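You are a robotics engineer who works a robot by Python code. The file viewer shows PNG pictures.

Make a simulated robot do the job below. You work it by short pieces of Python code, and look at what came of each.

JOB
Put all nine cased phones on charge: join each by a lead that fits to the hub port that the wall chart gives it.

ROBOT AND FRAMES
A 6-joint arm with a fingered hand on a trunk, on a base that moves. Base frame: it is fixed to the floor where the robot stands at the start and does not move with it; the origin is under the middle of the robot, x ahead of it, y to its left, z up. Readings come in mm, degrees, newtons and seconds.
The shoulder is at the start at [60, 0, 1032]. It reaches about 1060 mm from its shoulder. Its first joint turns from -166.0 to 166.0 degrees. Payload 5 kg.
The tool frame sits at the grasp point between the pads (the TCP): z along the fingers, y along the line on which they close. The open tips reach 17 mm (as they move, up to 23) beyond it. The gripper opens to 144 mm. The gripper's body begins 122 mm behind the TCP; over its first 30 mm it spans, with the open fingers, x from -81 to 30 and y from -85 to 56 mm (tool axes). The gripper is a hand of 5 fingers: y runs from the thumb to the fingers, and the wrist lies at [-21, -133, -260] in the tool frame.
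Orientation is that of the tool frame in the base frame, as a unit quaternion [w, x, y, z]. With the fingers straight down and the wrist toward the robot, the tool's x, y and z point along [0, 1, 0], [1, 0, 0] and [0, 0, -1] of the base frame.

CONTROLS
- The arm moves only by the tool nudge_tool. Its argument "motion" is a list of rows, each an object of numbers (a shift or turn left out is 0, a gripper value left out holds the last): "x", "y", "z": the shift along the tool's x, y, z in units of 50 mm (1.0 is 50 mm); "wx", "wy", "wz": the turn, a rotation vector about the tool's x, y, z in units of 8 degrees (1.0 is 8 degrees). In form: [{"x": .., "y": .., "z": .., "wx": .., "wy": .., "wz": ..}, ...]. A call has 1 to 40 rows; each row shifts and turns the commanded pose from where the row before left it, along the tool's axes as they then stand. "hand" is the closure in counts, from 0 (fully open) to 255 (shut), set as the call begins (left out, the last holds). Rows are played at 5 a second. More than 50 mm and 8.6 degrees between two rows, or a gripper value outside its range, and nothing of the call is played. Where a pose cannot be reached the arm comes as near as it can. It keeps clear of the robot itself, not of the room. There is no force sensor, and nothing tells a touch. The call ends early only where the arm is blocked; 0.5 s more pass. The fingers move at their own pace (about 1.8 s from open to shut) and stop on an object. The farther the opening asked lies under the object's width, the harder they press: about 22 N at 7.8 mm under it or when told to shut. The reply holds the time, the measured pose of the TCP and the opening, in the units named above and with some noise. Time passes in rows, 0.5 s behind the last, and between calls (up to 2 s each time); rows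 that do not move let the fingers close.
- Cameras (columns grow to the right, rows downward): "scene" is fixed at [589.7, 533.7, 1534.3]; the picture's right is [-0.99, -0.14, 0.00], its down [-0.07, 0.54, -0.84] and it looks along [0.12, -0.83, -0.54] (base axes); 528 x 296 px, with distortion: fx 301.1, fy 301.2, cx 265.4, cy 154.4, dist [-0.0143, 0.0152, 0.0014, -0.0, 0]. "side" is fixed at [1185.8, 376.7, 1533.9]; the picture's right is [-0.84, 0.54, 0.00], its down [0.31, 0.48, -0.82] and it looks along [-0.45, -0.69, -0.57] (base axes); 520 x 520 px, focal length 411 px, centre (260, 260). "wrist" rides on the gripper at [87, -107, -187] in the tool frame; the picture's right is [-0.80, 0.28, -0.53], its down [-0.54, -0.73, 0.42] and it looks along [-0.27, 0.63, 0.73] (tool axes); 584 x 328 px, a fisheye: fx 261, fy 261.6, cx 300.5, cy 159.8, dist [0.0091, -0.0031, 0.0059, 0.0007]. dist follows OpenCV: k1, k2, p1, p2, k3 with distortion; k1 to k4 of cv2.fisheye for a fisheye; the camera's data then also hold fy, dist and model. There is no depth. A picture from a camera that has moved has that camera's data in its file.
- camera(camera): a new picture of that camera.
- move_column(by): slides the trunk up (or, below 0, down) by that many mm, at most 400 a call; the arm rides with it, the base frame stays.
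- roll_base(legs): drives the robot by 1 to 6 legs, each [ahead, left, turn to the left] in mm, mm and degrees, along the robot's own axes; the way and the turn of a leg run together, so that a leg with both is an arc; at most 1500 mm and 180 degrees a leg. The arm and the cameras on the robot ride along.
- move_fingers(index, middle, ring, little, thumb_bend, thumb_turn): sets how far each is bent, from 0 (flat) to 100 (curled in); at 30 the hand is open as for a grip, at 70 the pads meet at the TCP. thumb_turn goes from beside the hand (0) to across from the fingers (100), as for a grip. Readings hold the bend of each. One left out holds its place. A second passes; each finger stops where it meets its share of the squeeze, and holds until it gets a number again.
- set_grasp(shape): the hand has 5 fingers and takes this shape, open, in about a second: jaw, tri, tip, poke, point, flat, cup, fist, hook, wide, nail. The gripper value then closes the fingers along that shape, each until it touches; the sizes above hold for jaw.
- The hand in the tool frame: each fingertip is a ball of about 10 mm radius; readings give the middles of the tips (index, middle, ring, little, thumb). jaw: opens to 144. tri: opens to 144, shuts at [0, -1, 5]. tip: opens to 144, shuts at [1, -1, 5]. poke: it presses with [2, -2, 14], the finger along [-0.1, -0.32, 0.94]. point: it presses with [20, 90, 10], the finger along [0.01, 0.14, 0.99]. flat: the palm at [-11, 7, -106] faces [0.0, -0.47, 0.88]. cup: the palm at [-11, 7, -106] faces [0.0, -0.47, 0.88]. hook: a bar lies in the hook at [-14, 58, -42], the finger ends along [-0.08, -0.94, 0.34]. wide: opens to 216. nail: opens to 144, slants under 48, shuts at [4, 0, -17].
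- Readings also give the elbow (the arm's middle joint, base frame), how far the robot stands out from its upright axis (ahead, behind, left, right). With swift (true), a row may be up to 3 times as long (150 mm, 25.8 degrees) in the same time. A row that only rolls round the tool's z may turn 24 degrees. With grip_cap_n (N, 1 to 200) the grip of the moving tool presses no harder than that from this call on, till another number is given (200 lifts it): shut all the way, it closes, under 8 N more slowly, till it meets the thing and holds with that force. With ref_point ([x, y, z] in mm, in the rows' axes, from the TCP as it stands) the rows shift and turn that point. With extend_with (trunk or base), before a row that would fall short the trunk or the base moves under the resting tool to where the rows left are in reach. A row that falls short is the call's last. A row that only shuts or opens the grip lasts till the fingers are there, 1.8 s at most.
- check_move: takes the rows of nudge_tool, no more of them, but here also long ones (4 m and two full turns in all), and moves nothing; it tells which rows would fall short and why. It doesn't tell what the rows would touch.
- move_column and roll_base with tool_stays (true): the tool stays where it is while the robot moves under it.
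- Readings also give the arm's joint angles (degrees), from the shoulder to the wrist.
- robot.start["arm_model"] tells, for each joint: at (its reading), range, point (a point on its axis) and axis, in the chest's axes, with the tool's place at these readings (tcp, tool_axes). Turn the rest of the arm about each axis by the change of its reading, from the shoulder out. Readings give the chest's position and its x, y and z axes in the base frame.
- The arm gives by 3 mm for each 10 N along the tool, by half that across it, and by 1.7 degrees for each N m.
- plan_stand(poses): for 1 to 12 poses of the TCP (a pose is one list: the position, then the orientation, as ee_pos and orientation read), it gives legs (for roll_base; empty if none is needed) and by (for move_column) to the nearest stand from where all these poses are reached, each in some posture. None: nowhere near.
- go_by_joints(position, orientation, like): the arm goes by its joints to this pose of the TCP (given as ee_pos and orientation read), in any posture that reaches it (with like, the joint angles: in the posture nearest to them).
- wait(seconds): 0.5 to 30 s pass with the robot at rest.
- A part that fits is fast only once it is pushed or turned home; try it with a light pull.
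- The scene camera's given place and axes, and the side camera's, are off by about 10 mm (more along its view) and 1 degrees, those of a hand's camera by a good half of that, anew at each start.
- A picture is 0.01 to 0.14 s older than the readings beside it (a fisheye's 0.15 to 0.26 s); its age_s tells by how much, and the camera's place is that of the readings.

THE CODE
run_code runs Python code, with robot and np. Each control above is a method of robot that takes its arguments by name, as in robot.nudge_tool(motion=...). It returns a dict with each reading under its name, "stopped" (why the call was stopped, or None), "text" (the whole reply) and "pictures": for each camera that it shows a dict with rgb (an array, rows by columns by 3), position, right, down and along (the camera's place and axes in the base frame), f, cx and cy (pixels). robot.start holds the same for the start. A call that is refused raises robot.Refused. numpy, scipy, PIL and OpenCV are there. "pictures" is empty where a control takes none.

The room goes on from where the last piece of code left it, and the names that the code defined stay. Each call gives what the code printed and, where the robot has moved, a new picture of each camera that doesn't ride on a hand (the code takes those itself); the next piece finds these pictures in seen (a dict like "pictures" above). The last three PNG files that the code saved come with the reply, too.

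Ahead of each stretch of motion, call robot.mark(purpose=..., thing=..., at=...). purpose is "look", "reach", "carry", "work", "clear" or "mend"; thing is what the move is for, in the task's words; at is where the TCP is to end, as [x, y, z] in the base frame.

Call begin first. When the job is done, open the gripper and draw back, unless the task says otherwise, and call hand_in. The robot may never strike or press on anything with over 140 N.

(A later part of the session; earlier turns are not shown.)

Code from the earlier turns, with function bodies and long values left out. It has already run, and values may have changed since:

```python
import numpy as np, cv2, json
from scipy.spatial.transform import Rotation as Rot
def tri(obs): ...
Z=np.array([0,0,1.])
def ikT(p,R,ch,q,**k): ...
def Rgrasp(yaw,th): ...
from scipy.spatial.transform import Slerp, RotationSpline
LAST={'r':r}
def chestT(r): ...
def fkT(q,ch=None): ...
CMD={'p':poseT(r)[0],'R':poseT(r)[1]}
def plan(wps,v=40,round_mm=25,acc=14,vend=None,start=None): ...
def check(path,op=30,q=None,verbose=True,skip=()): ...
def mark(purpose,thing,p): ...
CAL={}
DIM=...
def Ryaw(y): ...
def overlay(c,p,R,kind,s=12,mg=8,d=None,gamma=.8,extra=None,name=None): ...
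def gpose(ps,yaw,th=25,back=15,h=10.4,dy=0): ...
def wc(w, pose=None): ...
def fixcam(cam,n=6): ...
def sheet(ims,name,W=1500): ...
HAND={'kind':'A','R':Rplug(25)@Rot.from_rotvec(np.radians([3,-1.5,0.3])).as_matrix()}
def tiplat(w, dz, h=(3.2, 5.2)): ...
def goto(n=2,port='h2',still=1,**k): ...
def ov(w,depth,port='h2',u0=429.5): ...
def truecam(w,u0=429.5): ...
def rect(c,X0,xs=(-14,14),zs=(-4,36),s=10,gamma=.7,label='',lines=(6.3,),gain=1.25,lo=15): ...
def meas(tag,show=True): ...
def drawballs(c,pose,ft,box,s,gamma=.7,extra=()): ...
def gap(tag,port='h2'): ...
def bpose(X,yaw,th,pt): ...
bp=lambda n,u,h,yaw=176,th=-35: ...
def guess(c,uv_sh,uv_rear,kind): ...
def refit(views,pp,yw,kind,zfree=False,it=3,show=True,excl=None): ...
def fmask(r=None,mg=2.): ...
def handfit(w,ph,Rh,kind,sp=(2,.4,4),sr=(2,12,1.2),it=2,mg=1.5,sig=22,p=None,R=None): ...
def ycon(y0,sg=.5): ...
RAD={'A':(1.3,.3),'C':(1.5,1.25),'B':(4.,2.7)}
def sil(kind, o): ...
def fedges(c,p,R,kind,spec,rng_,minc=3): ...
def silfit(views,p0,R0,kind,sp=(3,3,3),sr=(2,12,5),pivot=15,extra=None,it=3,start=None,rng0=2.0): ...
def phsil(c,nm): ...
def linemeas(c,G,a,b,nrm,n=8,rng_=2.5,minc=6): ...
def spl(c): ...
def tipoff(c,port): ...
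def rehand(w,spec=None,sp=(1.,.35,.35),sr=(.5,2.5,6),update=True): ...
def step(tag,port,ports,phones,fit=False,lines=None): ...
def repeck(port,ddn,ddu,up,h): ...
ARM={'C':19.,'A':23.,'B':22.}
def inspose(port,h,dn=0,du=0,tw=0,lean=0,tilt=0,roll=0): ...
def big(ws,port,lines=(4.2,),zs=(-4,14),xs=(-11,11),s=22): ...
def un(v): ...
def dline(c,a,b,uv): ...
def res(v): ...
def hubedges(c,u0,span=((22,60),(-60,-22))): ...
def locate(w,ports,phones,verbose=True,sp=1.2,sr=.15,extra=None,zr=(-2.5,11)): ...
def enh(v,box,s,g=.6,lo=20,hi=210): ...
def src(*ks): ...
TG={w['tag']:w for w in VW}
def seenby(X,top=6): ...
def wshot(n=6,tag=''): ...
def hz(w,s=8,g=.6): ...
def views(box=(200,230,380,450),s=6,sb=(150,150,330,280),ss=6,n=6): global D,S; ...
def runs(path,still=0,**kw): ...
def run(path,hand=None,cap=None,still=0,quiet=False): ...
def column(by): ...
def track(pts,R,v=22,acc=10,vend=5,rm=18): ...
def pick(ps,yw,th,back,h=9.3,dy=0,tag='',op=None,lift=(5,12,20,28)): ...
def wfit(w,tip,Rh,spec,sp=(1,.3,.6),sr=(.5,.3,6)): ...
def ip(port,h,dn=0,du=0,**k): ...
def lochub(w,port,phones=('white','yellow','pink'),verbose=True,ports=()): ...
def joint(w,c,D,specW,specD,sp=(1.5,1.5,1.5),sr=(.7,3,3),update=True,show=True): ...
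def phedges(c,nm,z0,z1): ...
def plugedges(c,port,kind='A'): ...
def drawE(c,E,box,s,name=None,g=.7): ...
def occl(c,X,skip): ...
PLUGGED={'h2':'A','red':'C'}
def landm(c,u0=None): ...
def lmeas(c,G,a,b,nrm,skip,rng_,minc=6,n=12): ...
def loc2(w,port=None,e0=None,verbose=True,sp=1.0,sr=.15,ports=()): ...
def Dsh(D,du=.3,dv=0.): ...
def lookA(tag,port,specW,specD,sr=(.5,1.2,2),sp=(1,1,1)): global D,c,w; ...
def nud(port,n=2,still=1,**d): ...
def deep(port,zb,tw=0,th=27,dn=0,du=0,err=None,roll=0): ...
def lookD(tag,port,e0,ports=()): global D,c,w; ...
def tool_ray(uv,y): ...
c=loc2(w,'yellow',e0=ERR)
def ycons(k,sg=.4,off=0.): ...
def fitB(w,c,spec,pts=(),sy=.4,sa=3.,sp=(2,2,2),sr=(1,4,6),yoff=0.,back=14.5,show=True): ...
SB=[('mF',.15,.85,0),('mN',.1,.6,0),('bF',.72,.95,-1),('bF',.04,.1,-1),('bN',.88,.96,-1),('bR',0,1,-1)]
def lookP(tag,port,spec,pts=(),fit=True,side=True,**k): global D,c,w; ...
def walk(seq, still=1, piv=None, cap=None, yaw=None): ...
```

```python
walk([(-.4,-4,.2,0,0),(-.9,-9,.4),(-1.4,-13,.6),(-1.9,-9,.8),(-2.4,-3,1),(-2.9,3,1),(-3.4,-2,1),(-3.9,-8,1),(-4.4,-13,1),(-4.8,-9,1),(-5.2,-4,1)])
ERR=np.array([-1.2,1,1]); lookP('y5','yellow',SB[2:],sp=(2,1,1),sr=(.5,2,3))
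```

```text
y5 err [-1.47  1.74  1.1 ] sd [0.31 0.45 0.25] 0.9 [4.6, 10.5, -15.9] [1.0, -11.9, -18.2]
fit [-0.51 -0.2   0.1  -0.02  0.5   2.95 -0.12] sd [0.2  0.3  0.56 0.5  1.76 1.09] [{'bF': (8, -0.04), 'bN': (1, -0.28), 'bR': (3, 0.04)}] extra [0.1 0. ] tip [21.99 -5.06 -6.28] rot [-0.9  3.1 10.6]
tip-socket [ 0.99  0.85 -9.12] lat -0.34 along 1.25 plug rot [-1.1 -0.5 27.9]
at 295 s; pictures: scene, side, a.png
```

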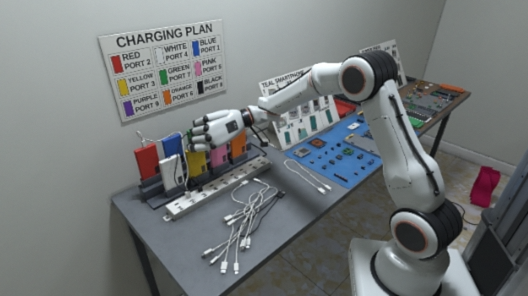

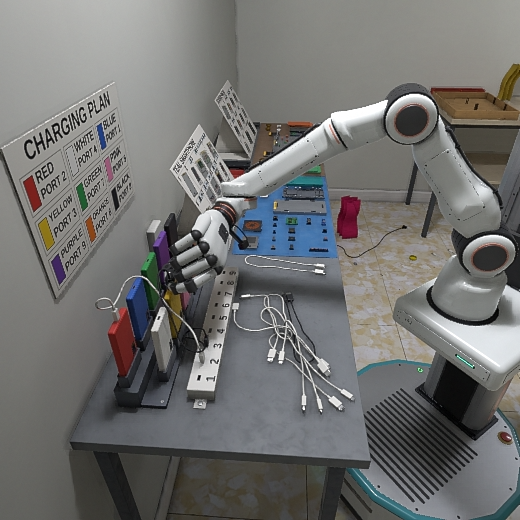

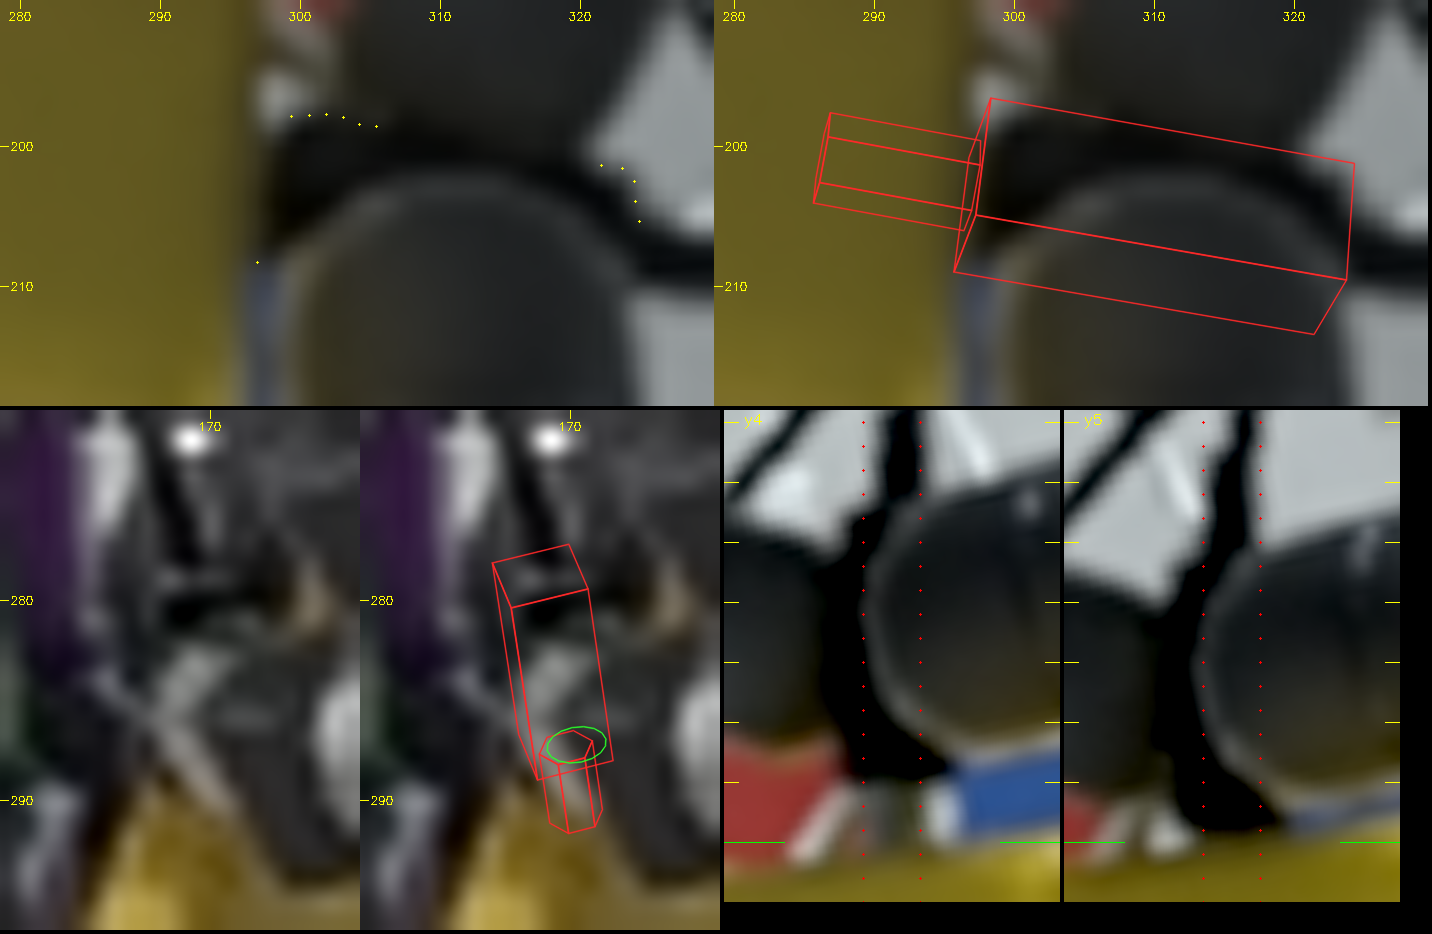

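```python
walk([(-.5,4,0),(-1,8,0),(-1.5,3,0),(-2,-4,0),(-2.4,-8,0),(-2.7,-3,0),(-2.9,2,0)])
ERR=np.array([-1.2,1.3,2.5]); lookP('y6','yellow',SB[2:],sp=(2,1,1),sr=(.5,2,3))
```

```text
y6 err [-1.01  2.85  3.44] sd [0.27 0.36 0.23] 2.0 [4.6, 10.5, -15.9] [1.8, -12.5, -18.8]
fit [-0.41  0.3   0.45  0.04 -0.02 -0.34  0.17] sd [0.21 0.29 0.57 0.5  1.75 1.1 ] [{'bF': (8, 0.04), 'bN': (1, 0.41), 'bR': (2, 0.01)}] extra [ 0.3 -0.3] tip [21.77 -5.15 -6.87] rot [-0.9  3.1 10.2]
tip-socket [ 1.16  1.65 -9.32] lat -0.1 along 2.02 plug rot [-0.7 -0.6 29.8]
at 297 s; pictures: scene, side, a.png
```

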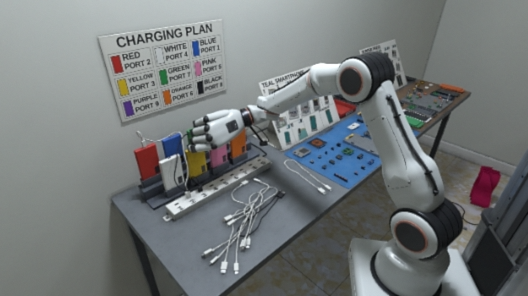

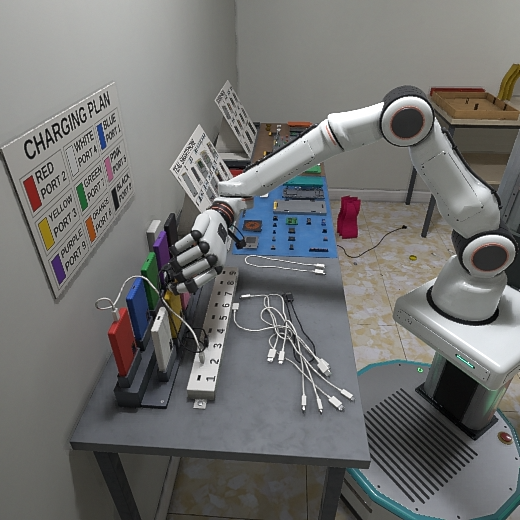

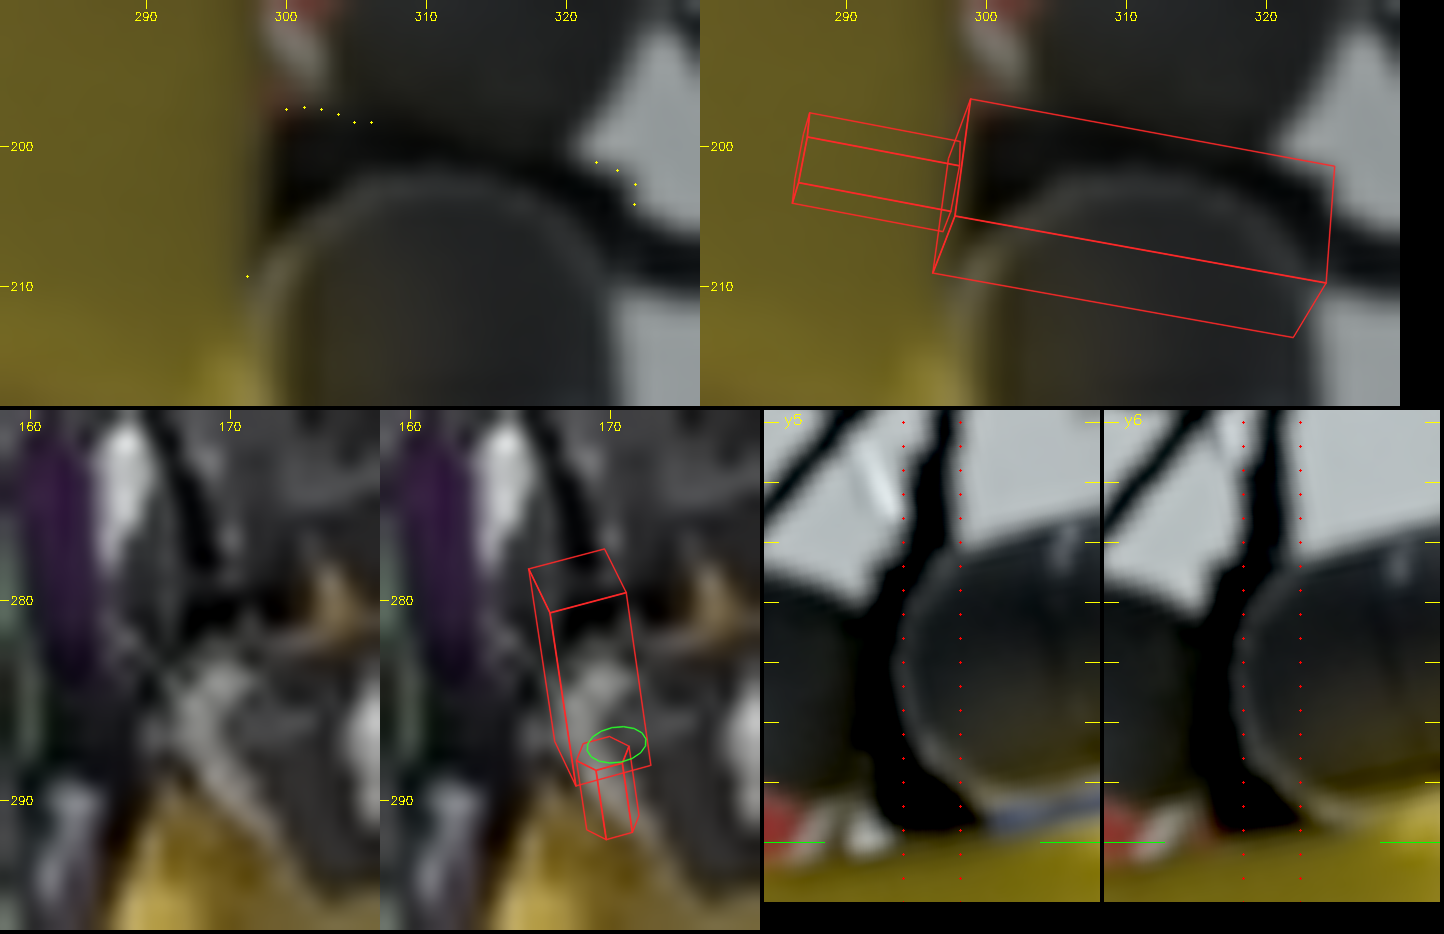

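```python
mark('work','round plug in the yellow phone: light pull to check',CMD['p']+[0,0,9])
walk([(2.5,0,-.5),(5,0,-1.2),(7.3,0,-2),(8.3,0,-2.3)])
ERR=np.array([-1,1.5,-3.5]); lookP('y7','yellow',SB[2:],sp=(2,1,1),sr=(.5,2,3))
```

```text
y7 err [-0.98  2.12 -3.77] sd [0.21 0.21 0.25] 1.6 [4.6, 10.5, -15.9] [2.7, -12.0, -17.8]
fit [ 1.24 -0.41  0.2  -0.01 -1.08 -4.27 -0.06] sd [0.19 0.29 0.56 0.5  1.74 1.1 ] [{'bF': (8, 0.01), 'bN': (2, -0.06), 'bR': (3, -0.01)}] extra [0.1 0.1] tip [23.46 -3.21 -6.9 ] rot [-0.9  2.   6. ]
tip-socket [-0.07  1.59 -9.4 ] lat 0.89 along 1.32 plug rot [ 1.1  1.5 30.2]
at 298 s; pictures: scene, side, a.png
```

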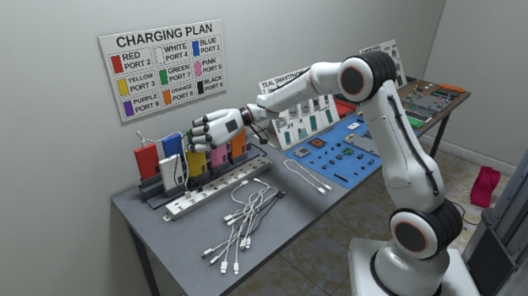

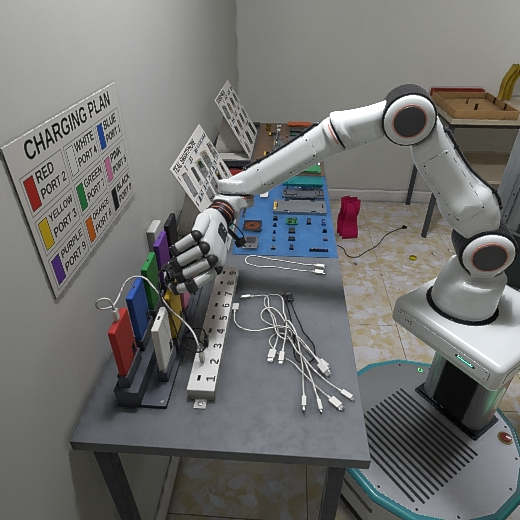

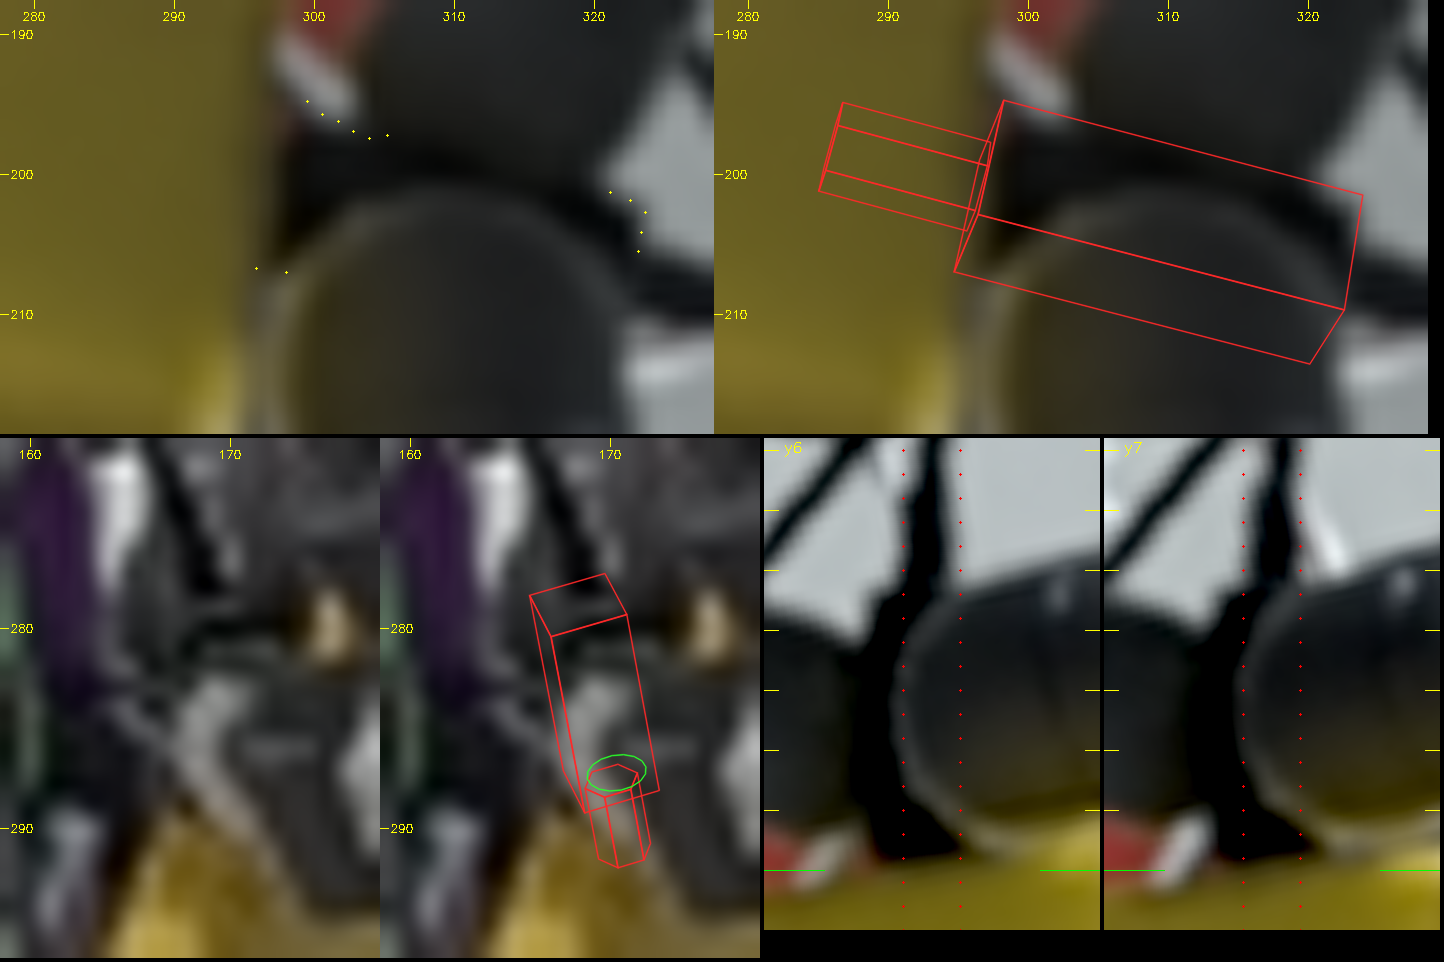

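```python
PLUGGED['yellow']='B'
D=fixcam('side',24); S=fixcam('scene',24)
sheet([enh(D,(225,282,365,422),10,g=.8,lo=10,hi=240)],'a.png',1800)
sheet([enh(S,(195,168,295,280),12,g=1.,lo=30,hi=235)],'b.png',1800)
v=TG['B5hang']; sheet([enh(v,(195,130,285,280),9,g=1.,lo=30,hi=235)],'c.png',1800)
```

```text
at 298 s; pictures: a.png, b.png, c.png
```

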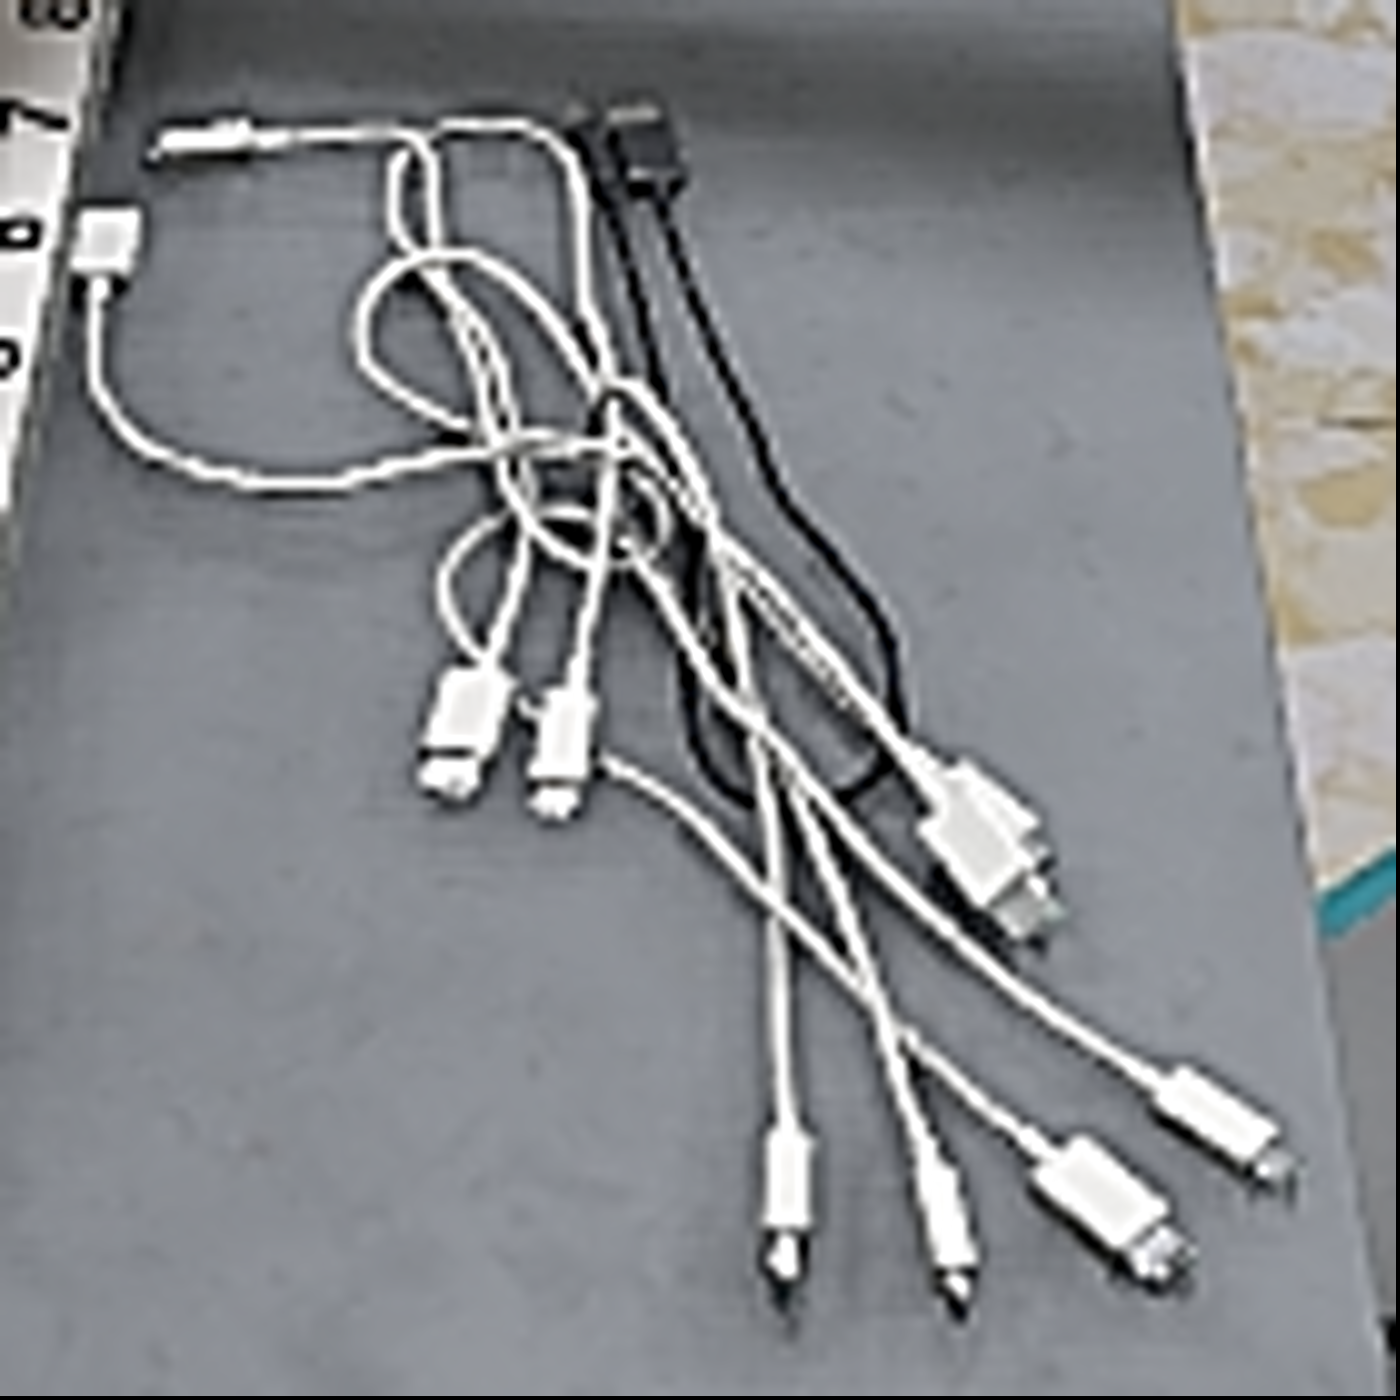

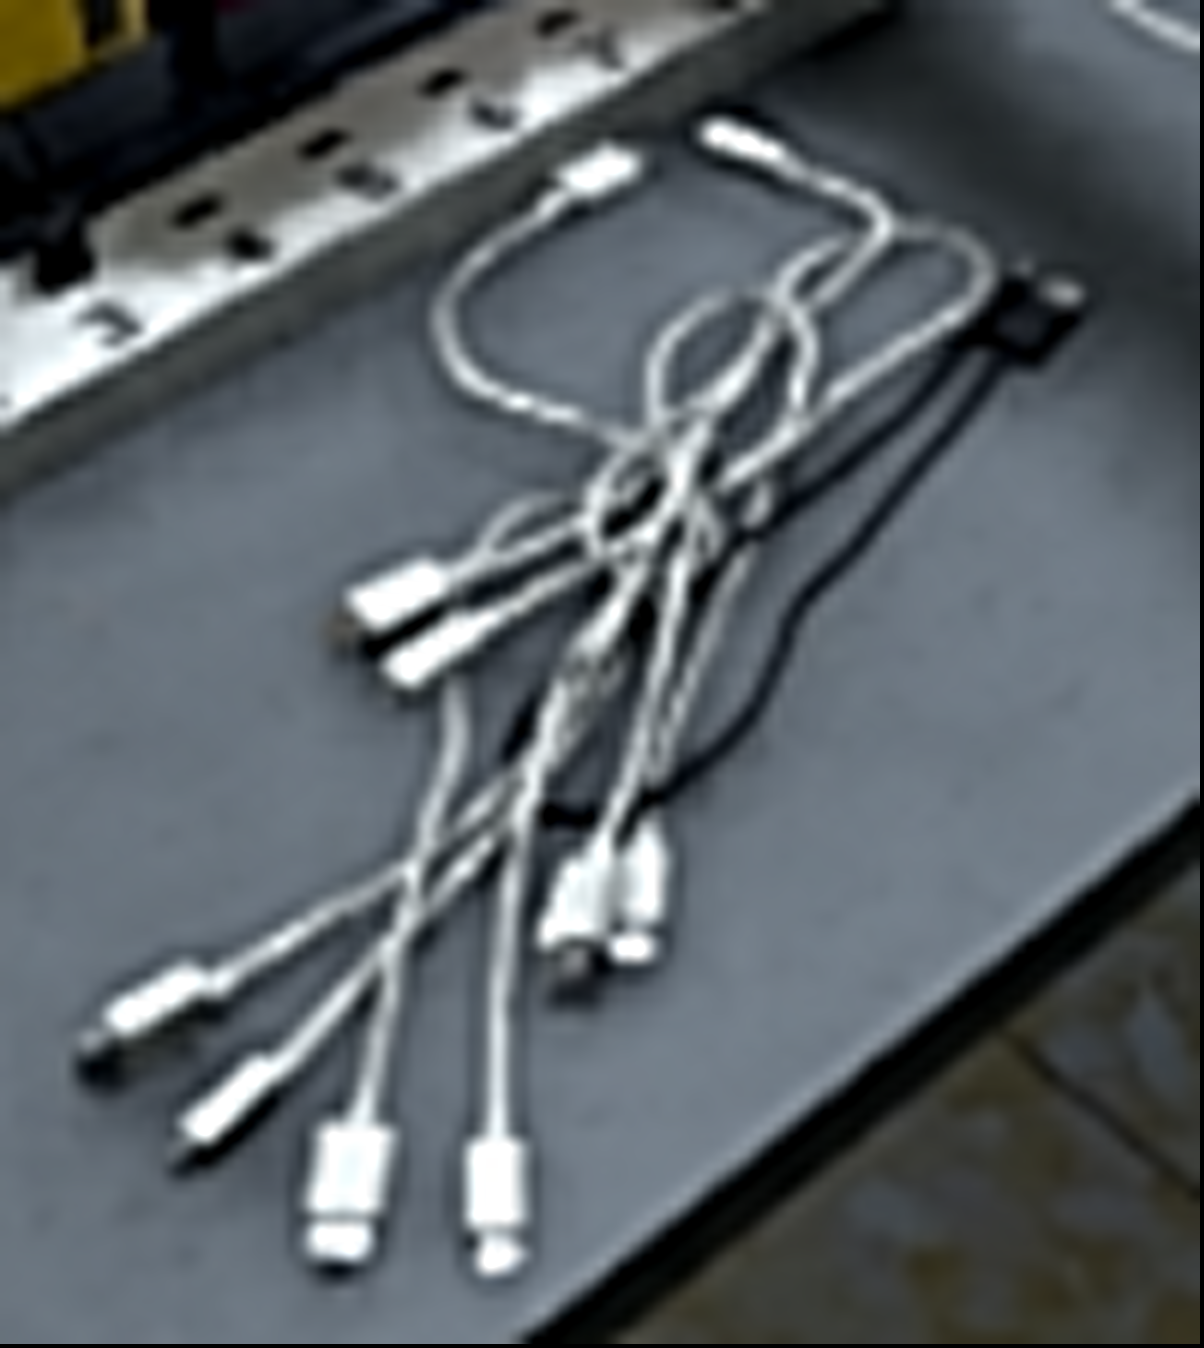

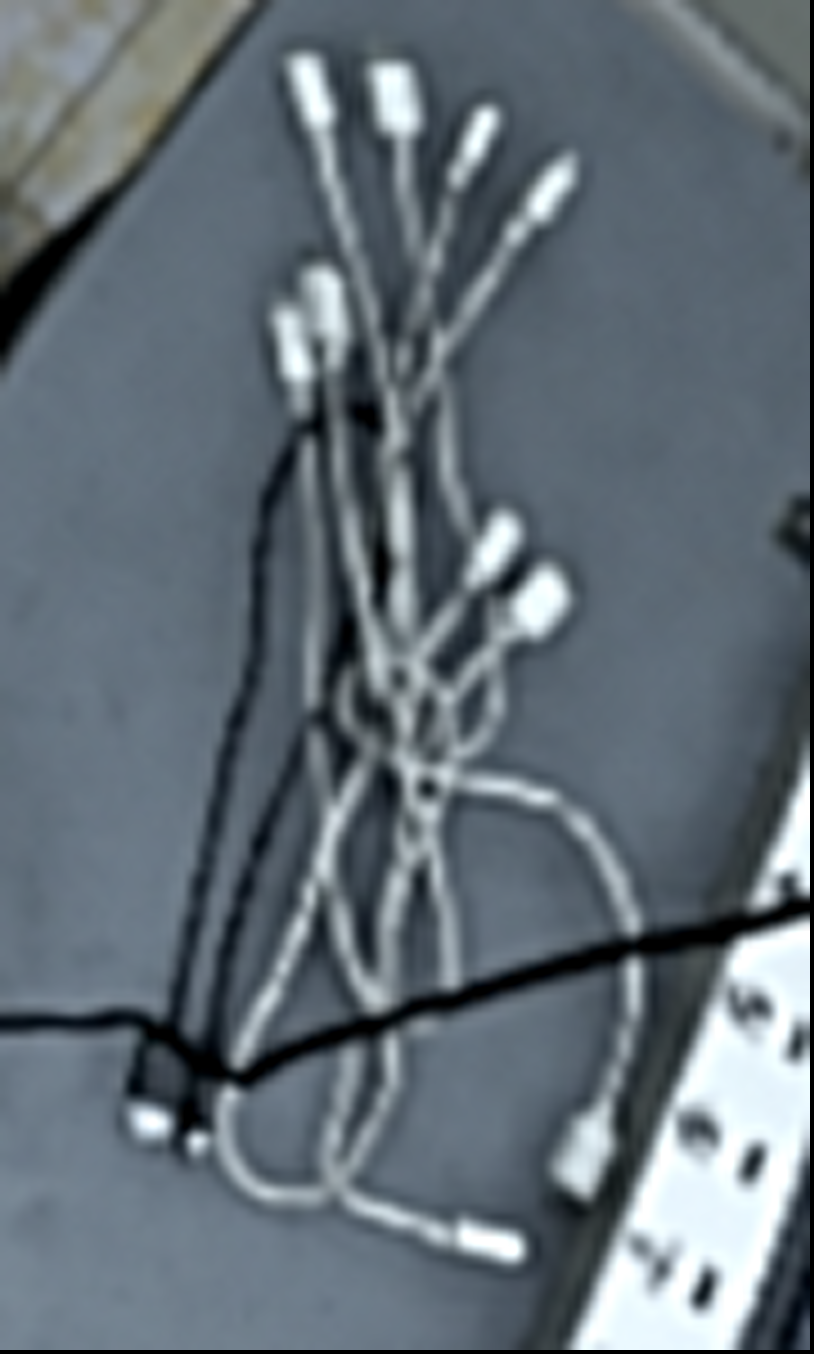

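```python
def px(x,y,x0=225,y0=282,s=10): return [x0+(x+.5)/s-.5,y0+(y+.5)/s-.5]
PLG={}
for nm,a,b,k in(('C7',px(1258,1148),px(1165,1082),'C'),('A7',px(1148,1232),px(1055,1162),'A')):
    p_,y_=guess(D,a,b,k); p_,y_=refit([D,S],p_,y_,k,show=False); PLG[nm]=(p_,y_)
sheet([overlay(v_,*((PLG[nm][0],Ryaw(PLG[nm][1]))),nm[0],s=18,mg=6) for nm in PLG for v_ in(D,S)],'a.png',1800)
print(Ryaw(PLG['C7'][1]).T@(PLG['A7'][0]-PLG['C7'][0]))
for nm,a,b in(('A6',px(1000,880),[195+575/12,168+940/12]),('A8',px(788,1220),[195+120/12,168+1025/12]),('C8',px(950,1265),[195+195/12,168+1135/12]),('A9',px(455,745),[195+355/12,168+620/12]),('C9',px(560,775),[195+400/12,168+675/12])):
    print(nm,tri([(D,a),(S,b)]))
```

```text
fit [558.67 484.15 845.45] 141.5 rms 7.6
fit [584.73 506.37 846.1 ] 133.1 rms 11.4
[ -6.55 -33.61   0.65]
A6 (array([606.65, 418.08, 846.25]), [array([0.17, 0.54]), array([ 0.16, -0.42])])
A8 (array([654.7 , 512.57, 855.  ]), [array([0.21, 0.67]), array([ 0.21, -0.48])])
C8 (array([623.1 , 515.5 , 848.19]), [array([0.17, 0.51]), array([ 0.16, -0.38])])
A9 (array([724.01, 391.4 , 848.8 ]), [array([0.28, 1.1 ]), array([ 0.28, -0.78])])
C9 (array([701.12, 395.42, 847.07]), [array([0.14, 0.54]), array([ 0.15, -0.39])])
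at 298 s; pictures: a.png
```

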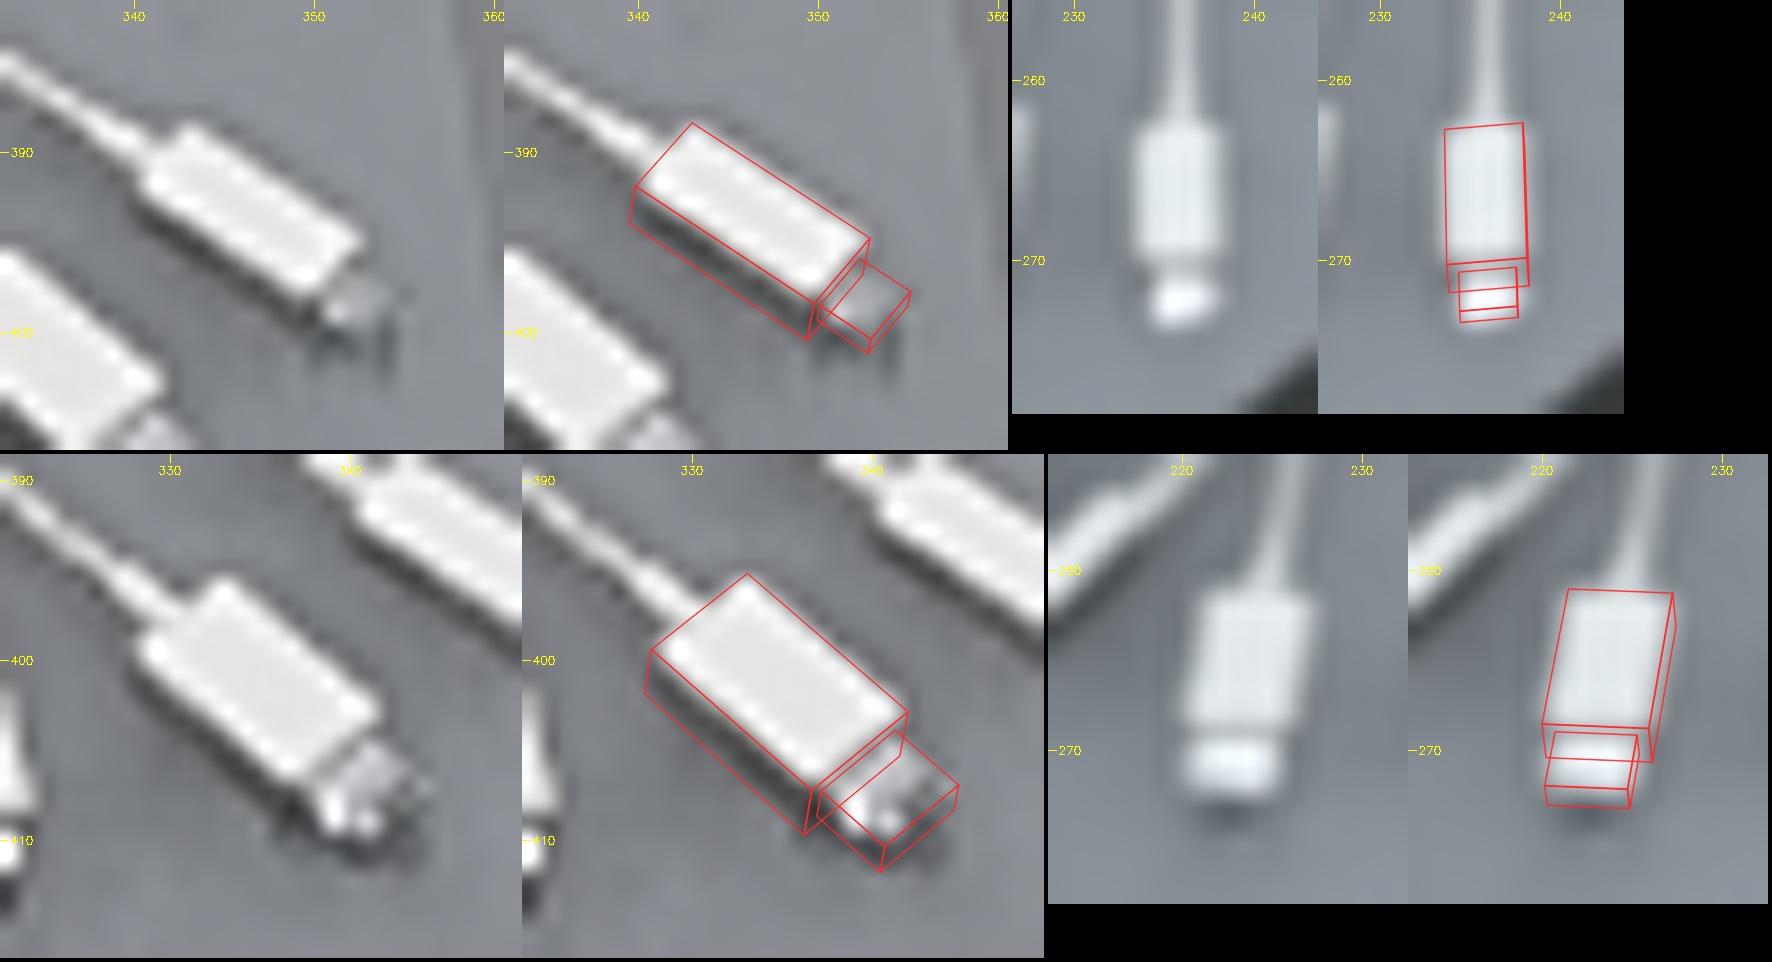

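```python
pc,yc=PLG['C7']
p0,R0_=CMD['p'].copy(),CMD['R'].copy(); st=(p0+[0,0,-1],R0_); back=-np.array([np.cos(np.radians(30)),np.sin(np.radians(30)),0])
g=gpose(pc,yc,12,6,27,dy=-2)
path=[st,st]+plan([(p0+back*8+[0,0,6],R0_),(p0+back*45+[0,0,22],R0_),(np.array([760,350,1050.]),Rgrasp(185,-40)),(g[0]+[35,-25,95],Rgrasp(148,5)),g],v=44,round_mm=16,acc=12,vend=6,start=st)
e,wst,qs=check(path,24); print(g[0])
for yw_,th_,P in ((141,12,(640,470,1100)),(141,12,(700,480,1310)),(160,0,(700,480,1310)),(150,-10,(700,500,1330)),(141,0,(720,520,1330)),(141,-20,(720,520,1380))):
    q,e,s=ikT(np.array(P,float),Rgrasp(yw_,th_),chestT(LAST['r']),qs[-1]); print(yw_,th_,P,q.round(0),round(e,1))
```

```text
rows 21 ikerr 0.0 qend [  12.   -3.  142. -103.  -30.  106.] qmin [  12.  -12.   93. -126.  -87.   12.] qmax [ 47.  32. 142. -70. -30. 126.] dq [ 4.  8.  7. 11.  8. 14.]
  clear {'table': (14.6, 0, 20), 'front': (-6.0, 14, 0), 'back': (21.9, 14, 0)}
[561.8  479.1  851.91]
141 12 (640, 470, 1100) [  18.  -10.  110. -129.  -65.  157.] 0.0
141 12 (700, 480, 1310) [  19.    7.   62. -121. -101.  172.] 74.0
160 0 (700, 480, 1310) [  17.    9.   59. -119. -105.  169.] 0.0
150 -10 (700, 500, 1330) [   8.    4.   61. -141.  -94.  172.] 19.3
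141 0 (720, 520, 1330) [   9.   12.   51. -136.  -99.  172.] 94.2
141 -20 (720, 520, 1380) [  -2.   13.   43. -157. -101.  172.] 97.2
at 298 s; pictures: none, as the robot has not moved
```

```python
ch=chestT(LAST['r'])
def reachable(P,R,q0,ch=None):
    ch=chestT(LAST['r']) if ch is None else ch; p0,R0=fkT(q0,ch); q=q0; sl=Slerp([0,1],Rot.from_matrix([R0,R]))
    for t in np.linspace(0,1,12)[1:]: q,e,s=ikT(p0*(1-t)+np.array(P)*t,sl(t).as_matrix(),ch,q)
    return q,e
for P in((680,430,1330),(680,430,1400),(680,430,1450)):
    for yw_,th_ in((175,10),(175,-10),(190,10),(190,-10),(175,-30),(160,-30),(205,0)):
        q,e=reachable(P,Rgrasp(yw_,th_),qs[-1]); print(P[2],yw_,th_,q.round(0),round(e,1))
```

```text
1330 175 10 [  25.   20.   42.  -84. -142.  172.] 58.0
1330 175 -10 [  22.    3.   63. -113. -111.  150.] 0.0
1330 190 10 [  24.   27.   31.  -60. -164.  172.] 125.5
1330 190 -10 [  24.    9.   55.  -99. -125.  147.] 0.0
1330 175 -30 [  16.  -13.   82. -133.  -83.  130.] 0.0
1330 160 -30 [   9.  -14.   83. -152.  -77.  150.] 0.0
1330 205 0 [  23.   26.   31.  -51. -164.  172.] 91.3
1400 175 10 [  25.   26.   21.  -68. -157.  172.] 181.9
1400 175 -10 [  22.   14.   36. -100. -131.  170.] 0.0
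1400 190 10 [  24.   27.   21.  -52. -164.  172.] 186.0
1400 190 -10 [  23.   25.   20.  -72. -156.  172.] 53.6
1400 175 -30 [  16.   -6.   64. -129.  -96.  139.] 0.0
1400 160 -30 [   9.   -8.   66. -147.  -90.  156.] 0.0
1400 205 0 [  25.   27.   20.  -38. -164.  172.] 173.3
1450 175 10 [  25.   25.   17.  -67. -157.  172.] 203.3
1450 175 -10 [  22.   25.   11.  -84. -150.  172.] 73.3
1450 190 10 [  25.   26.   18.  -51. -164.  172.] 205.4
1450 190 -10 [  24.   22.   19.  -76. -151.  172.] 119.6
1450 175 -30 [  16.    2.   46. -123. -109.  149.] 0.0
1450 160 -30 [   9.   -0.   49. -142. -103.  163.] 0.0
1450 205 0 [  26.   26.   16.  -39. -164.  172.] 180.6
at 298 s; pictures: none, as the robot has not moved
```

```python
mark('clear','round plug in the yellow phone',path[5][0]); run(path[:6],hand=212,quiet=True)
w=wshot(10,'ydone'); c=loc2(w,'yellow',verbose=False); im=rect(c,CAL['X']['yellow'],xs=(-20,20),zs=(-8,36),s=14,gain=1.5,lines=(2.65,))
mark('reach','phone plug of a white lead (for the white phone)',gpose(pc,yc,12,15,9)[0])
path=plan([(np.array([760,350,1050.]),Rgrasp(185,-40)),(g[0]+[35,-25,95],Rgrasp(148,5)),g],v=44,round_mm=20,acc=16,vend=6)
run(path,hand=224,still=1)
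w=wshot(12,'C7hover'); c=wc(w); pp,yw=refit([c],pc,yc,'C',excl=fmask()); err=c['pose'][0]-CMD['p']; print(err)
pa,ya=refit([c],*PLG['A7'],'A',excl=fmask(),show=False)
sheet([enh(w,(230,130,400,278),7,g=.7),im],'b.png',1800)
```

```text
t 305.7 at [560.18 480.95 851.6 ] err [-1.63  1.85 -0.31] rot [0.21 0.29 0.03] w 17.2 tips [4.3, 19.2, -16.0] [2.5, -20.2, -18.3] q [  11.   -2.  141. -103.  -30.  106.] cz 1031.9
fit [560.52 485.03 845.45] 140.3 rms 4.7
[-1.49  1.26  0.53]
fit [585.38 508.68 846.1 ] 131.7 rms 3.7
at 306 s; pictures: scene, side, a.png, b.png
```

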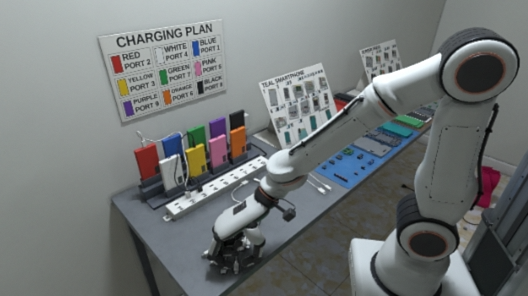

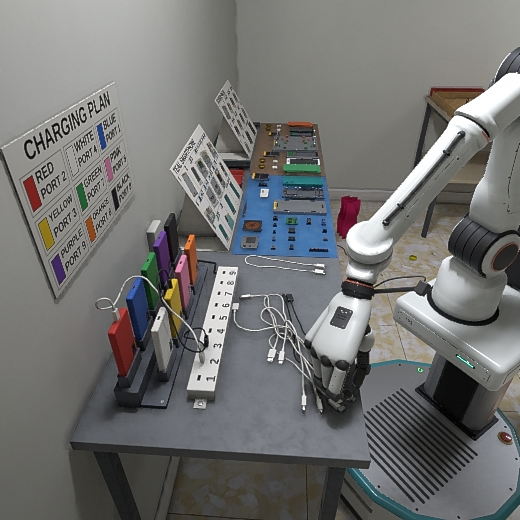

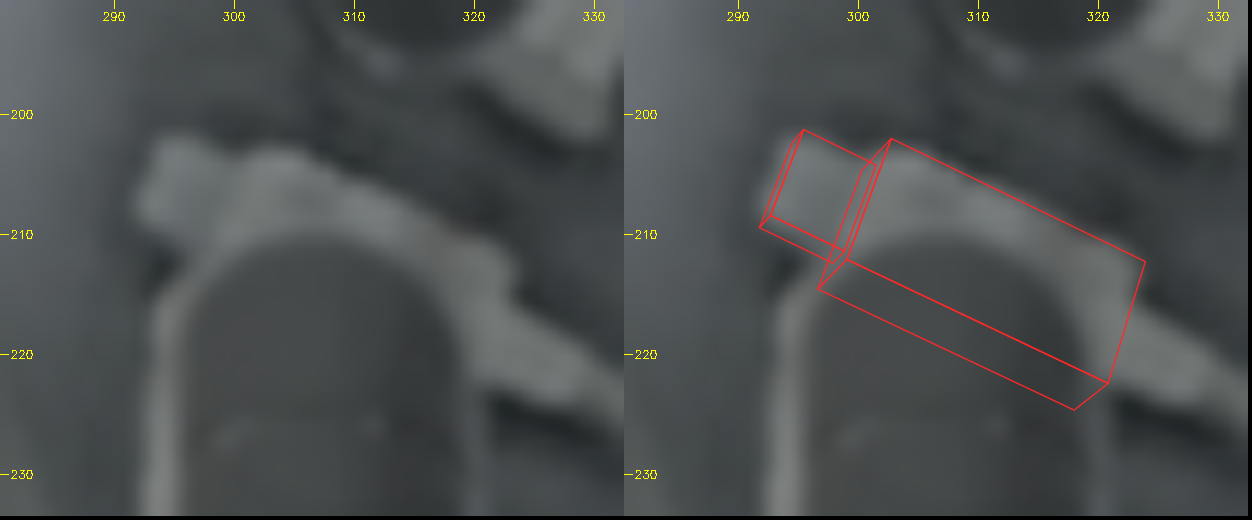

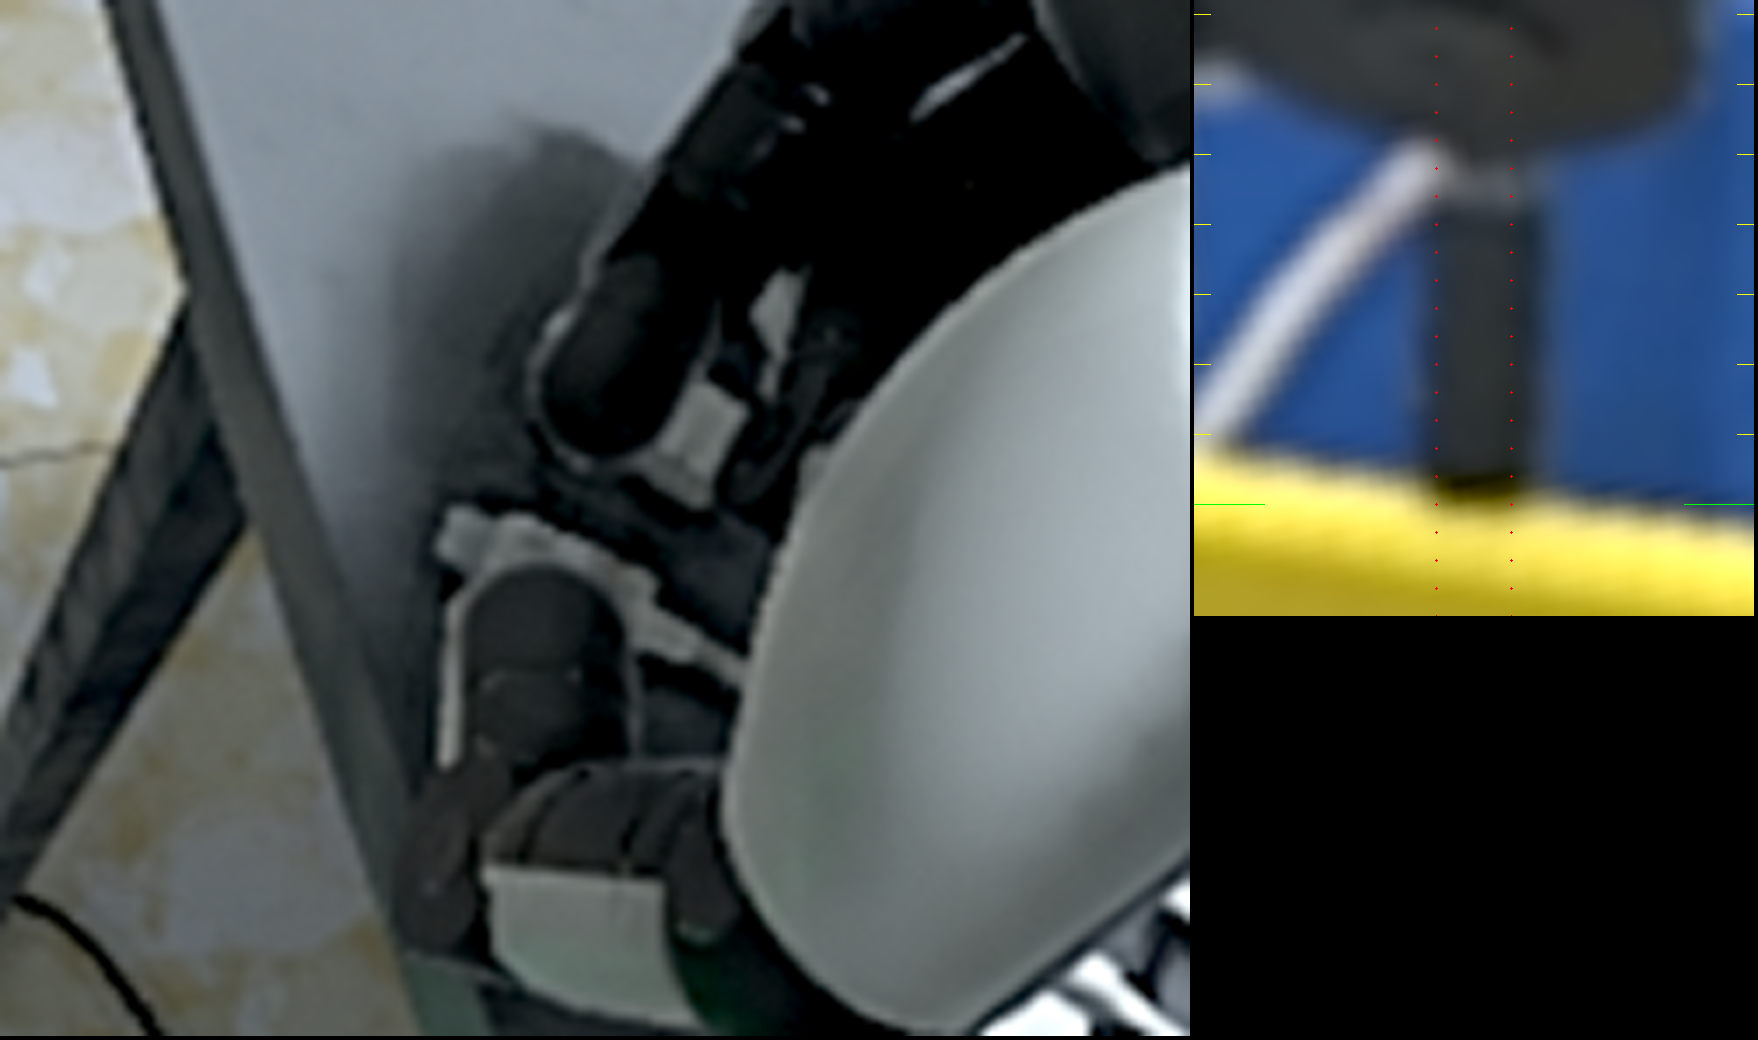

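```python
ps=pp-err*[1,1,0]
path=[gpose(ps,yw,12,b,h,dy=-2.5) for b,h in((3,21),(0,15),(0,11),(4,9.8),(9,9.4),(13,9.1),(15.5,8.8))]
run(path,still=1,quiet=True); w1=wshot(6,'C7down')
run([],hand=255,cap=5,still=4); w2=wshot(8,'C7shut'); sheet([hz(w1),hz(w2)],'a.png',1700)
```

```text
t 309.2 at [570.54 474.14 836.  ] err [-1.49  1.93  2.29] rot [0.12 0.24 0.23] w 7.0 tips [4.9, 12.4, -16.1] [2.6, -15.6, -17.7] q [ 13.   1. 141. -98. -30.  99.] cz 1032.0
at 309 s; pictures: scene, side, a.png
```

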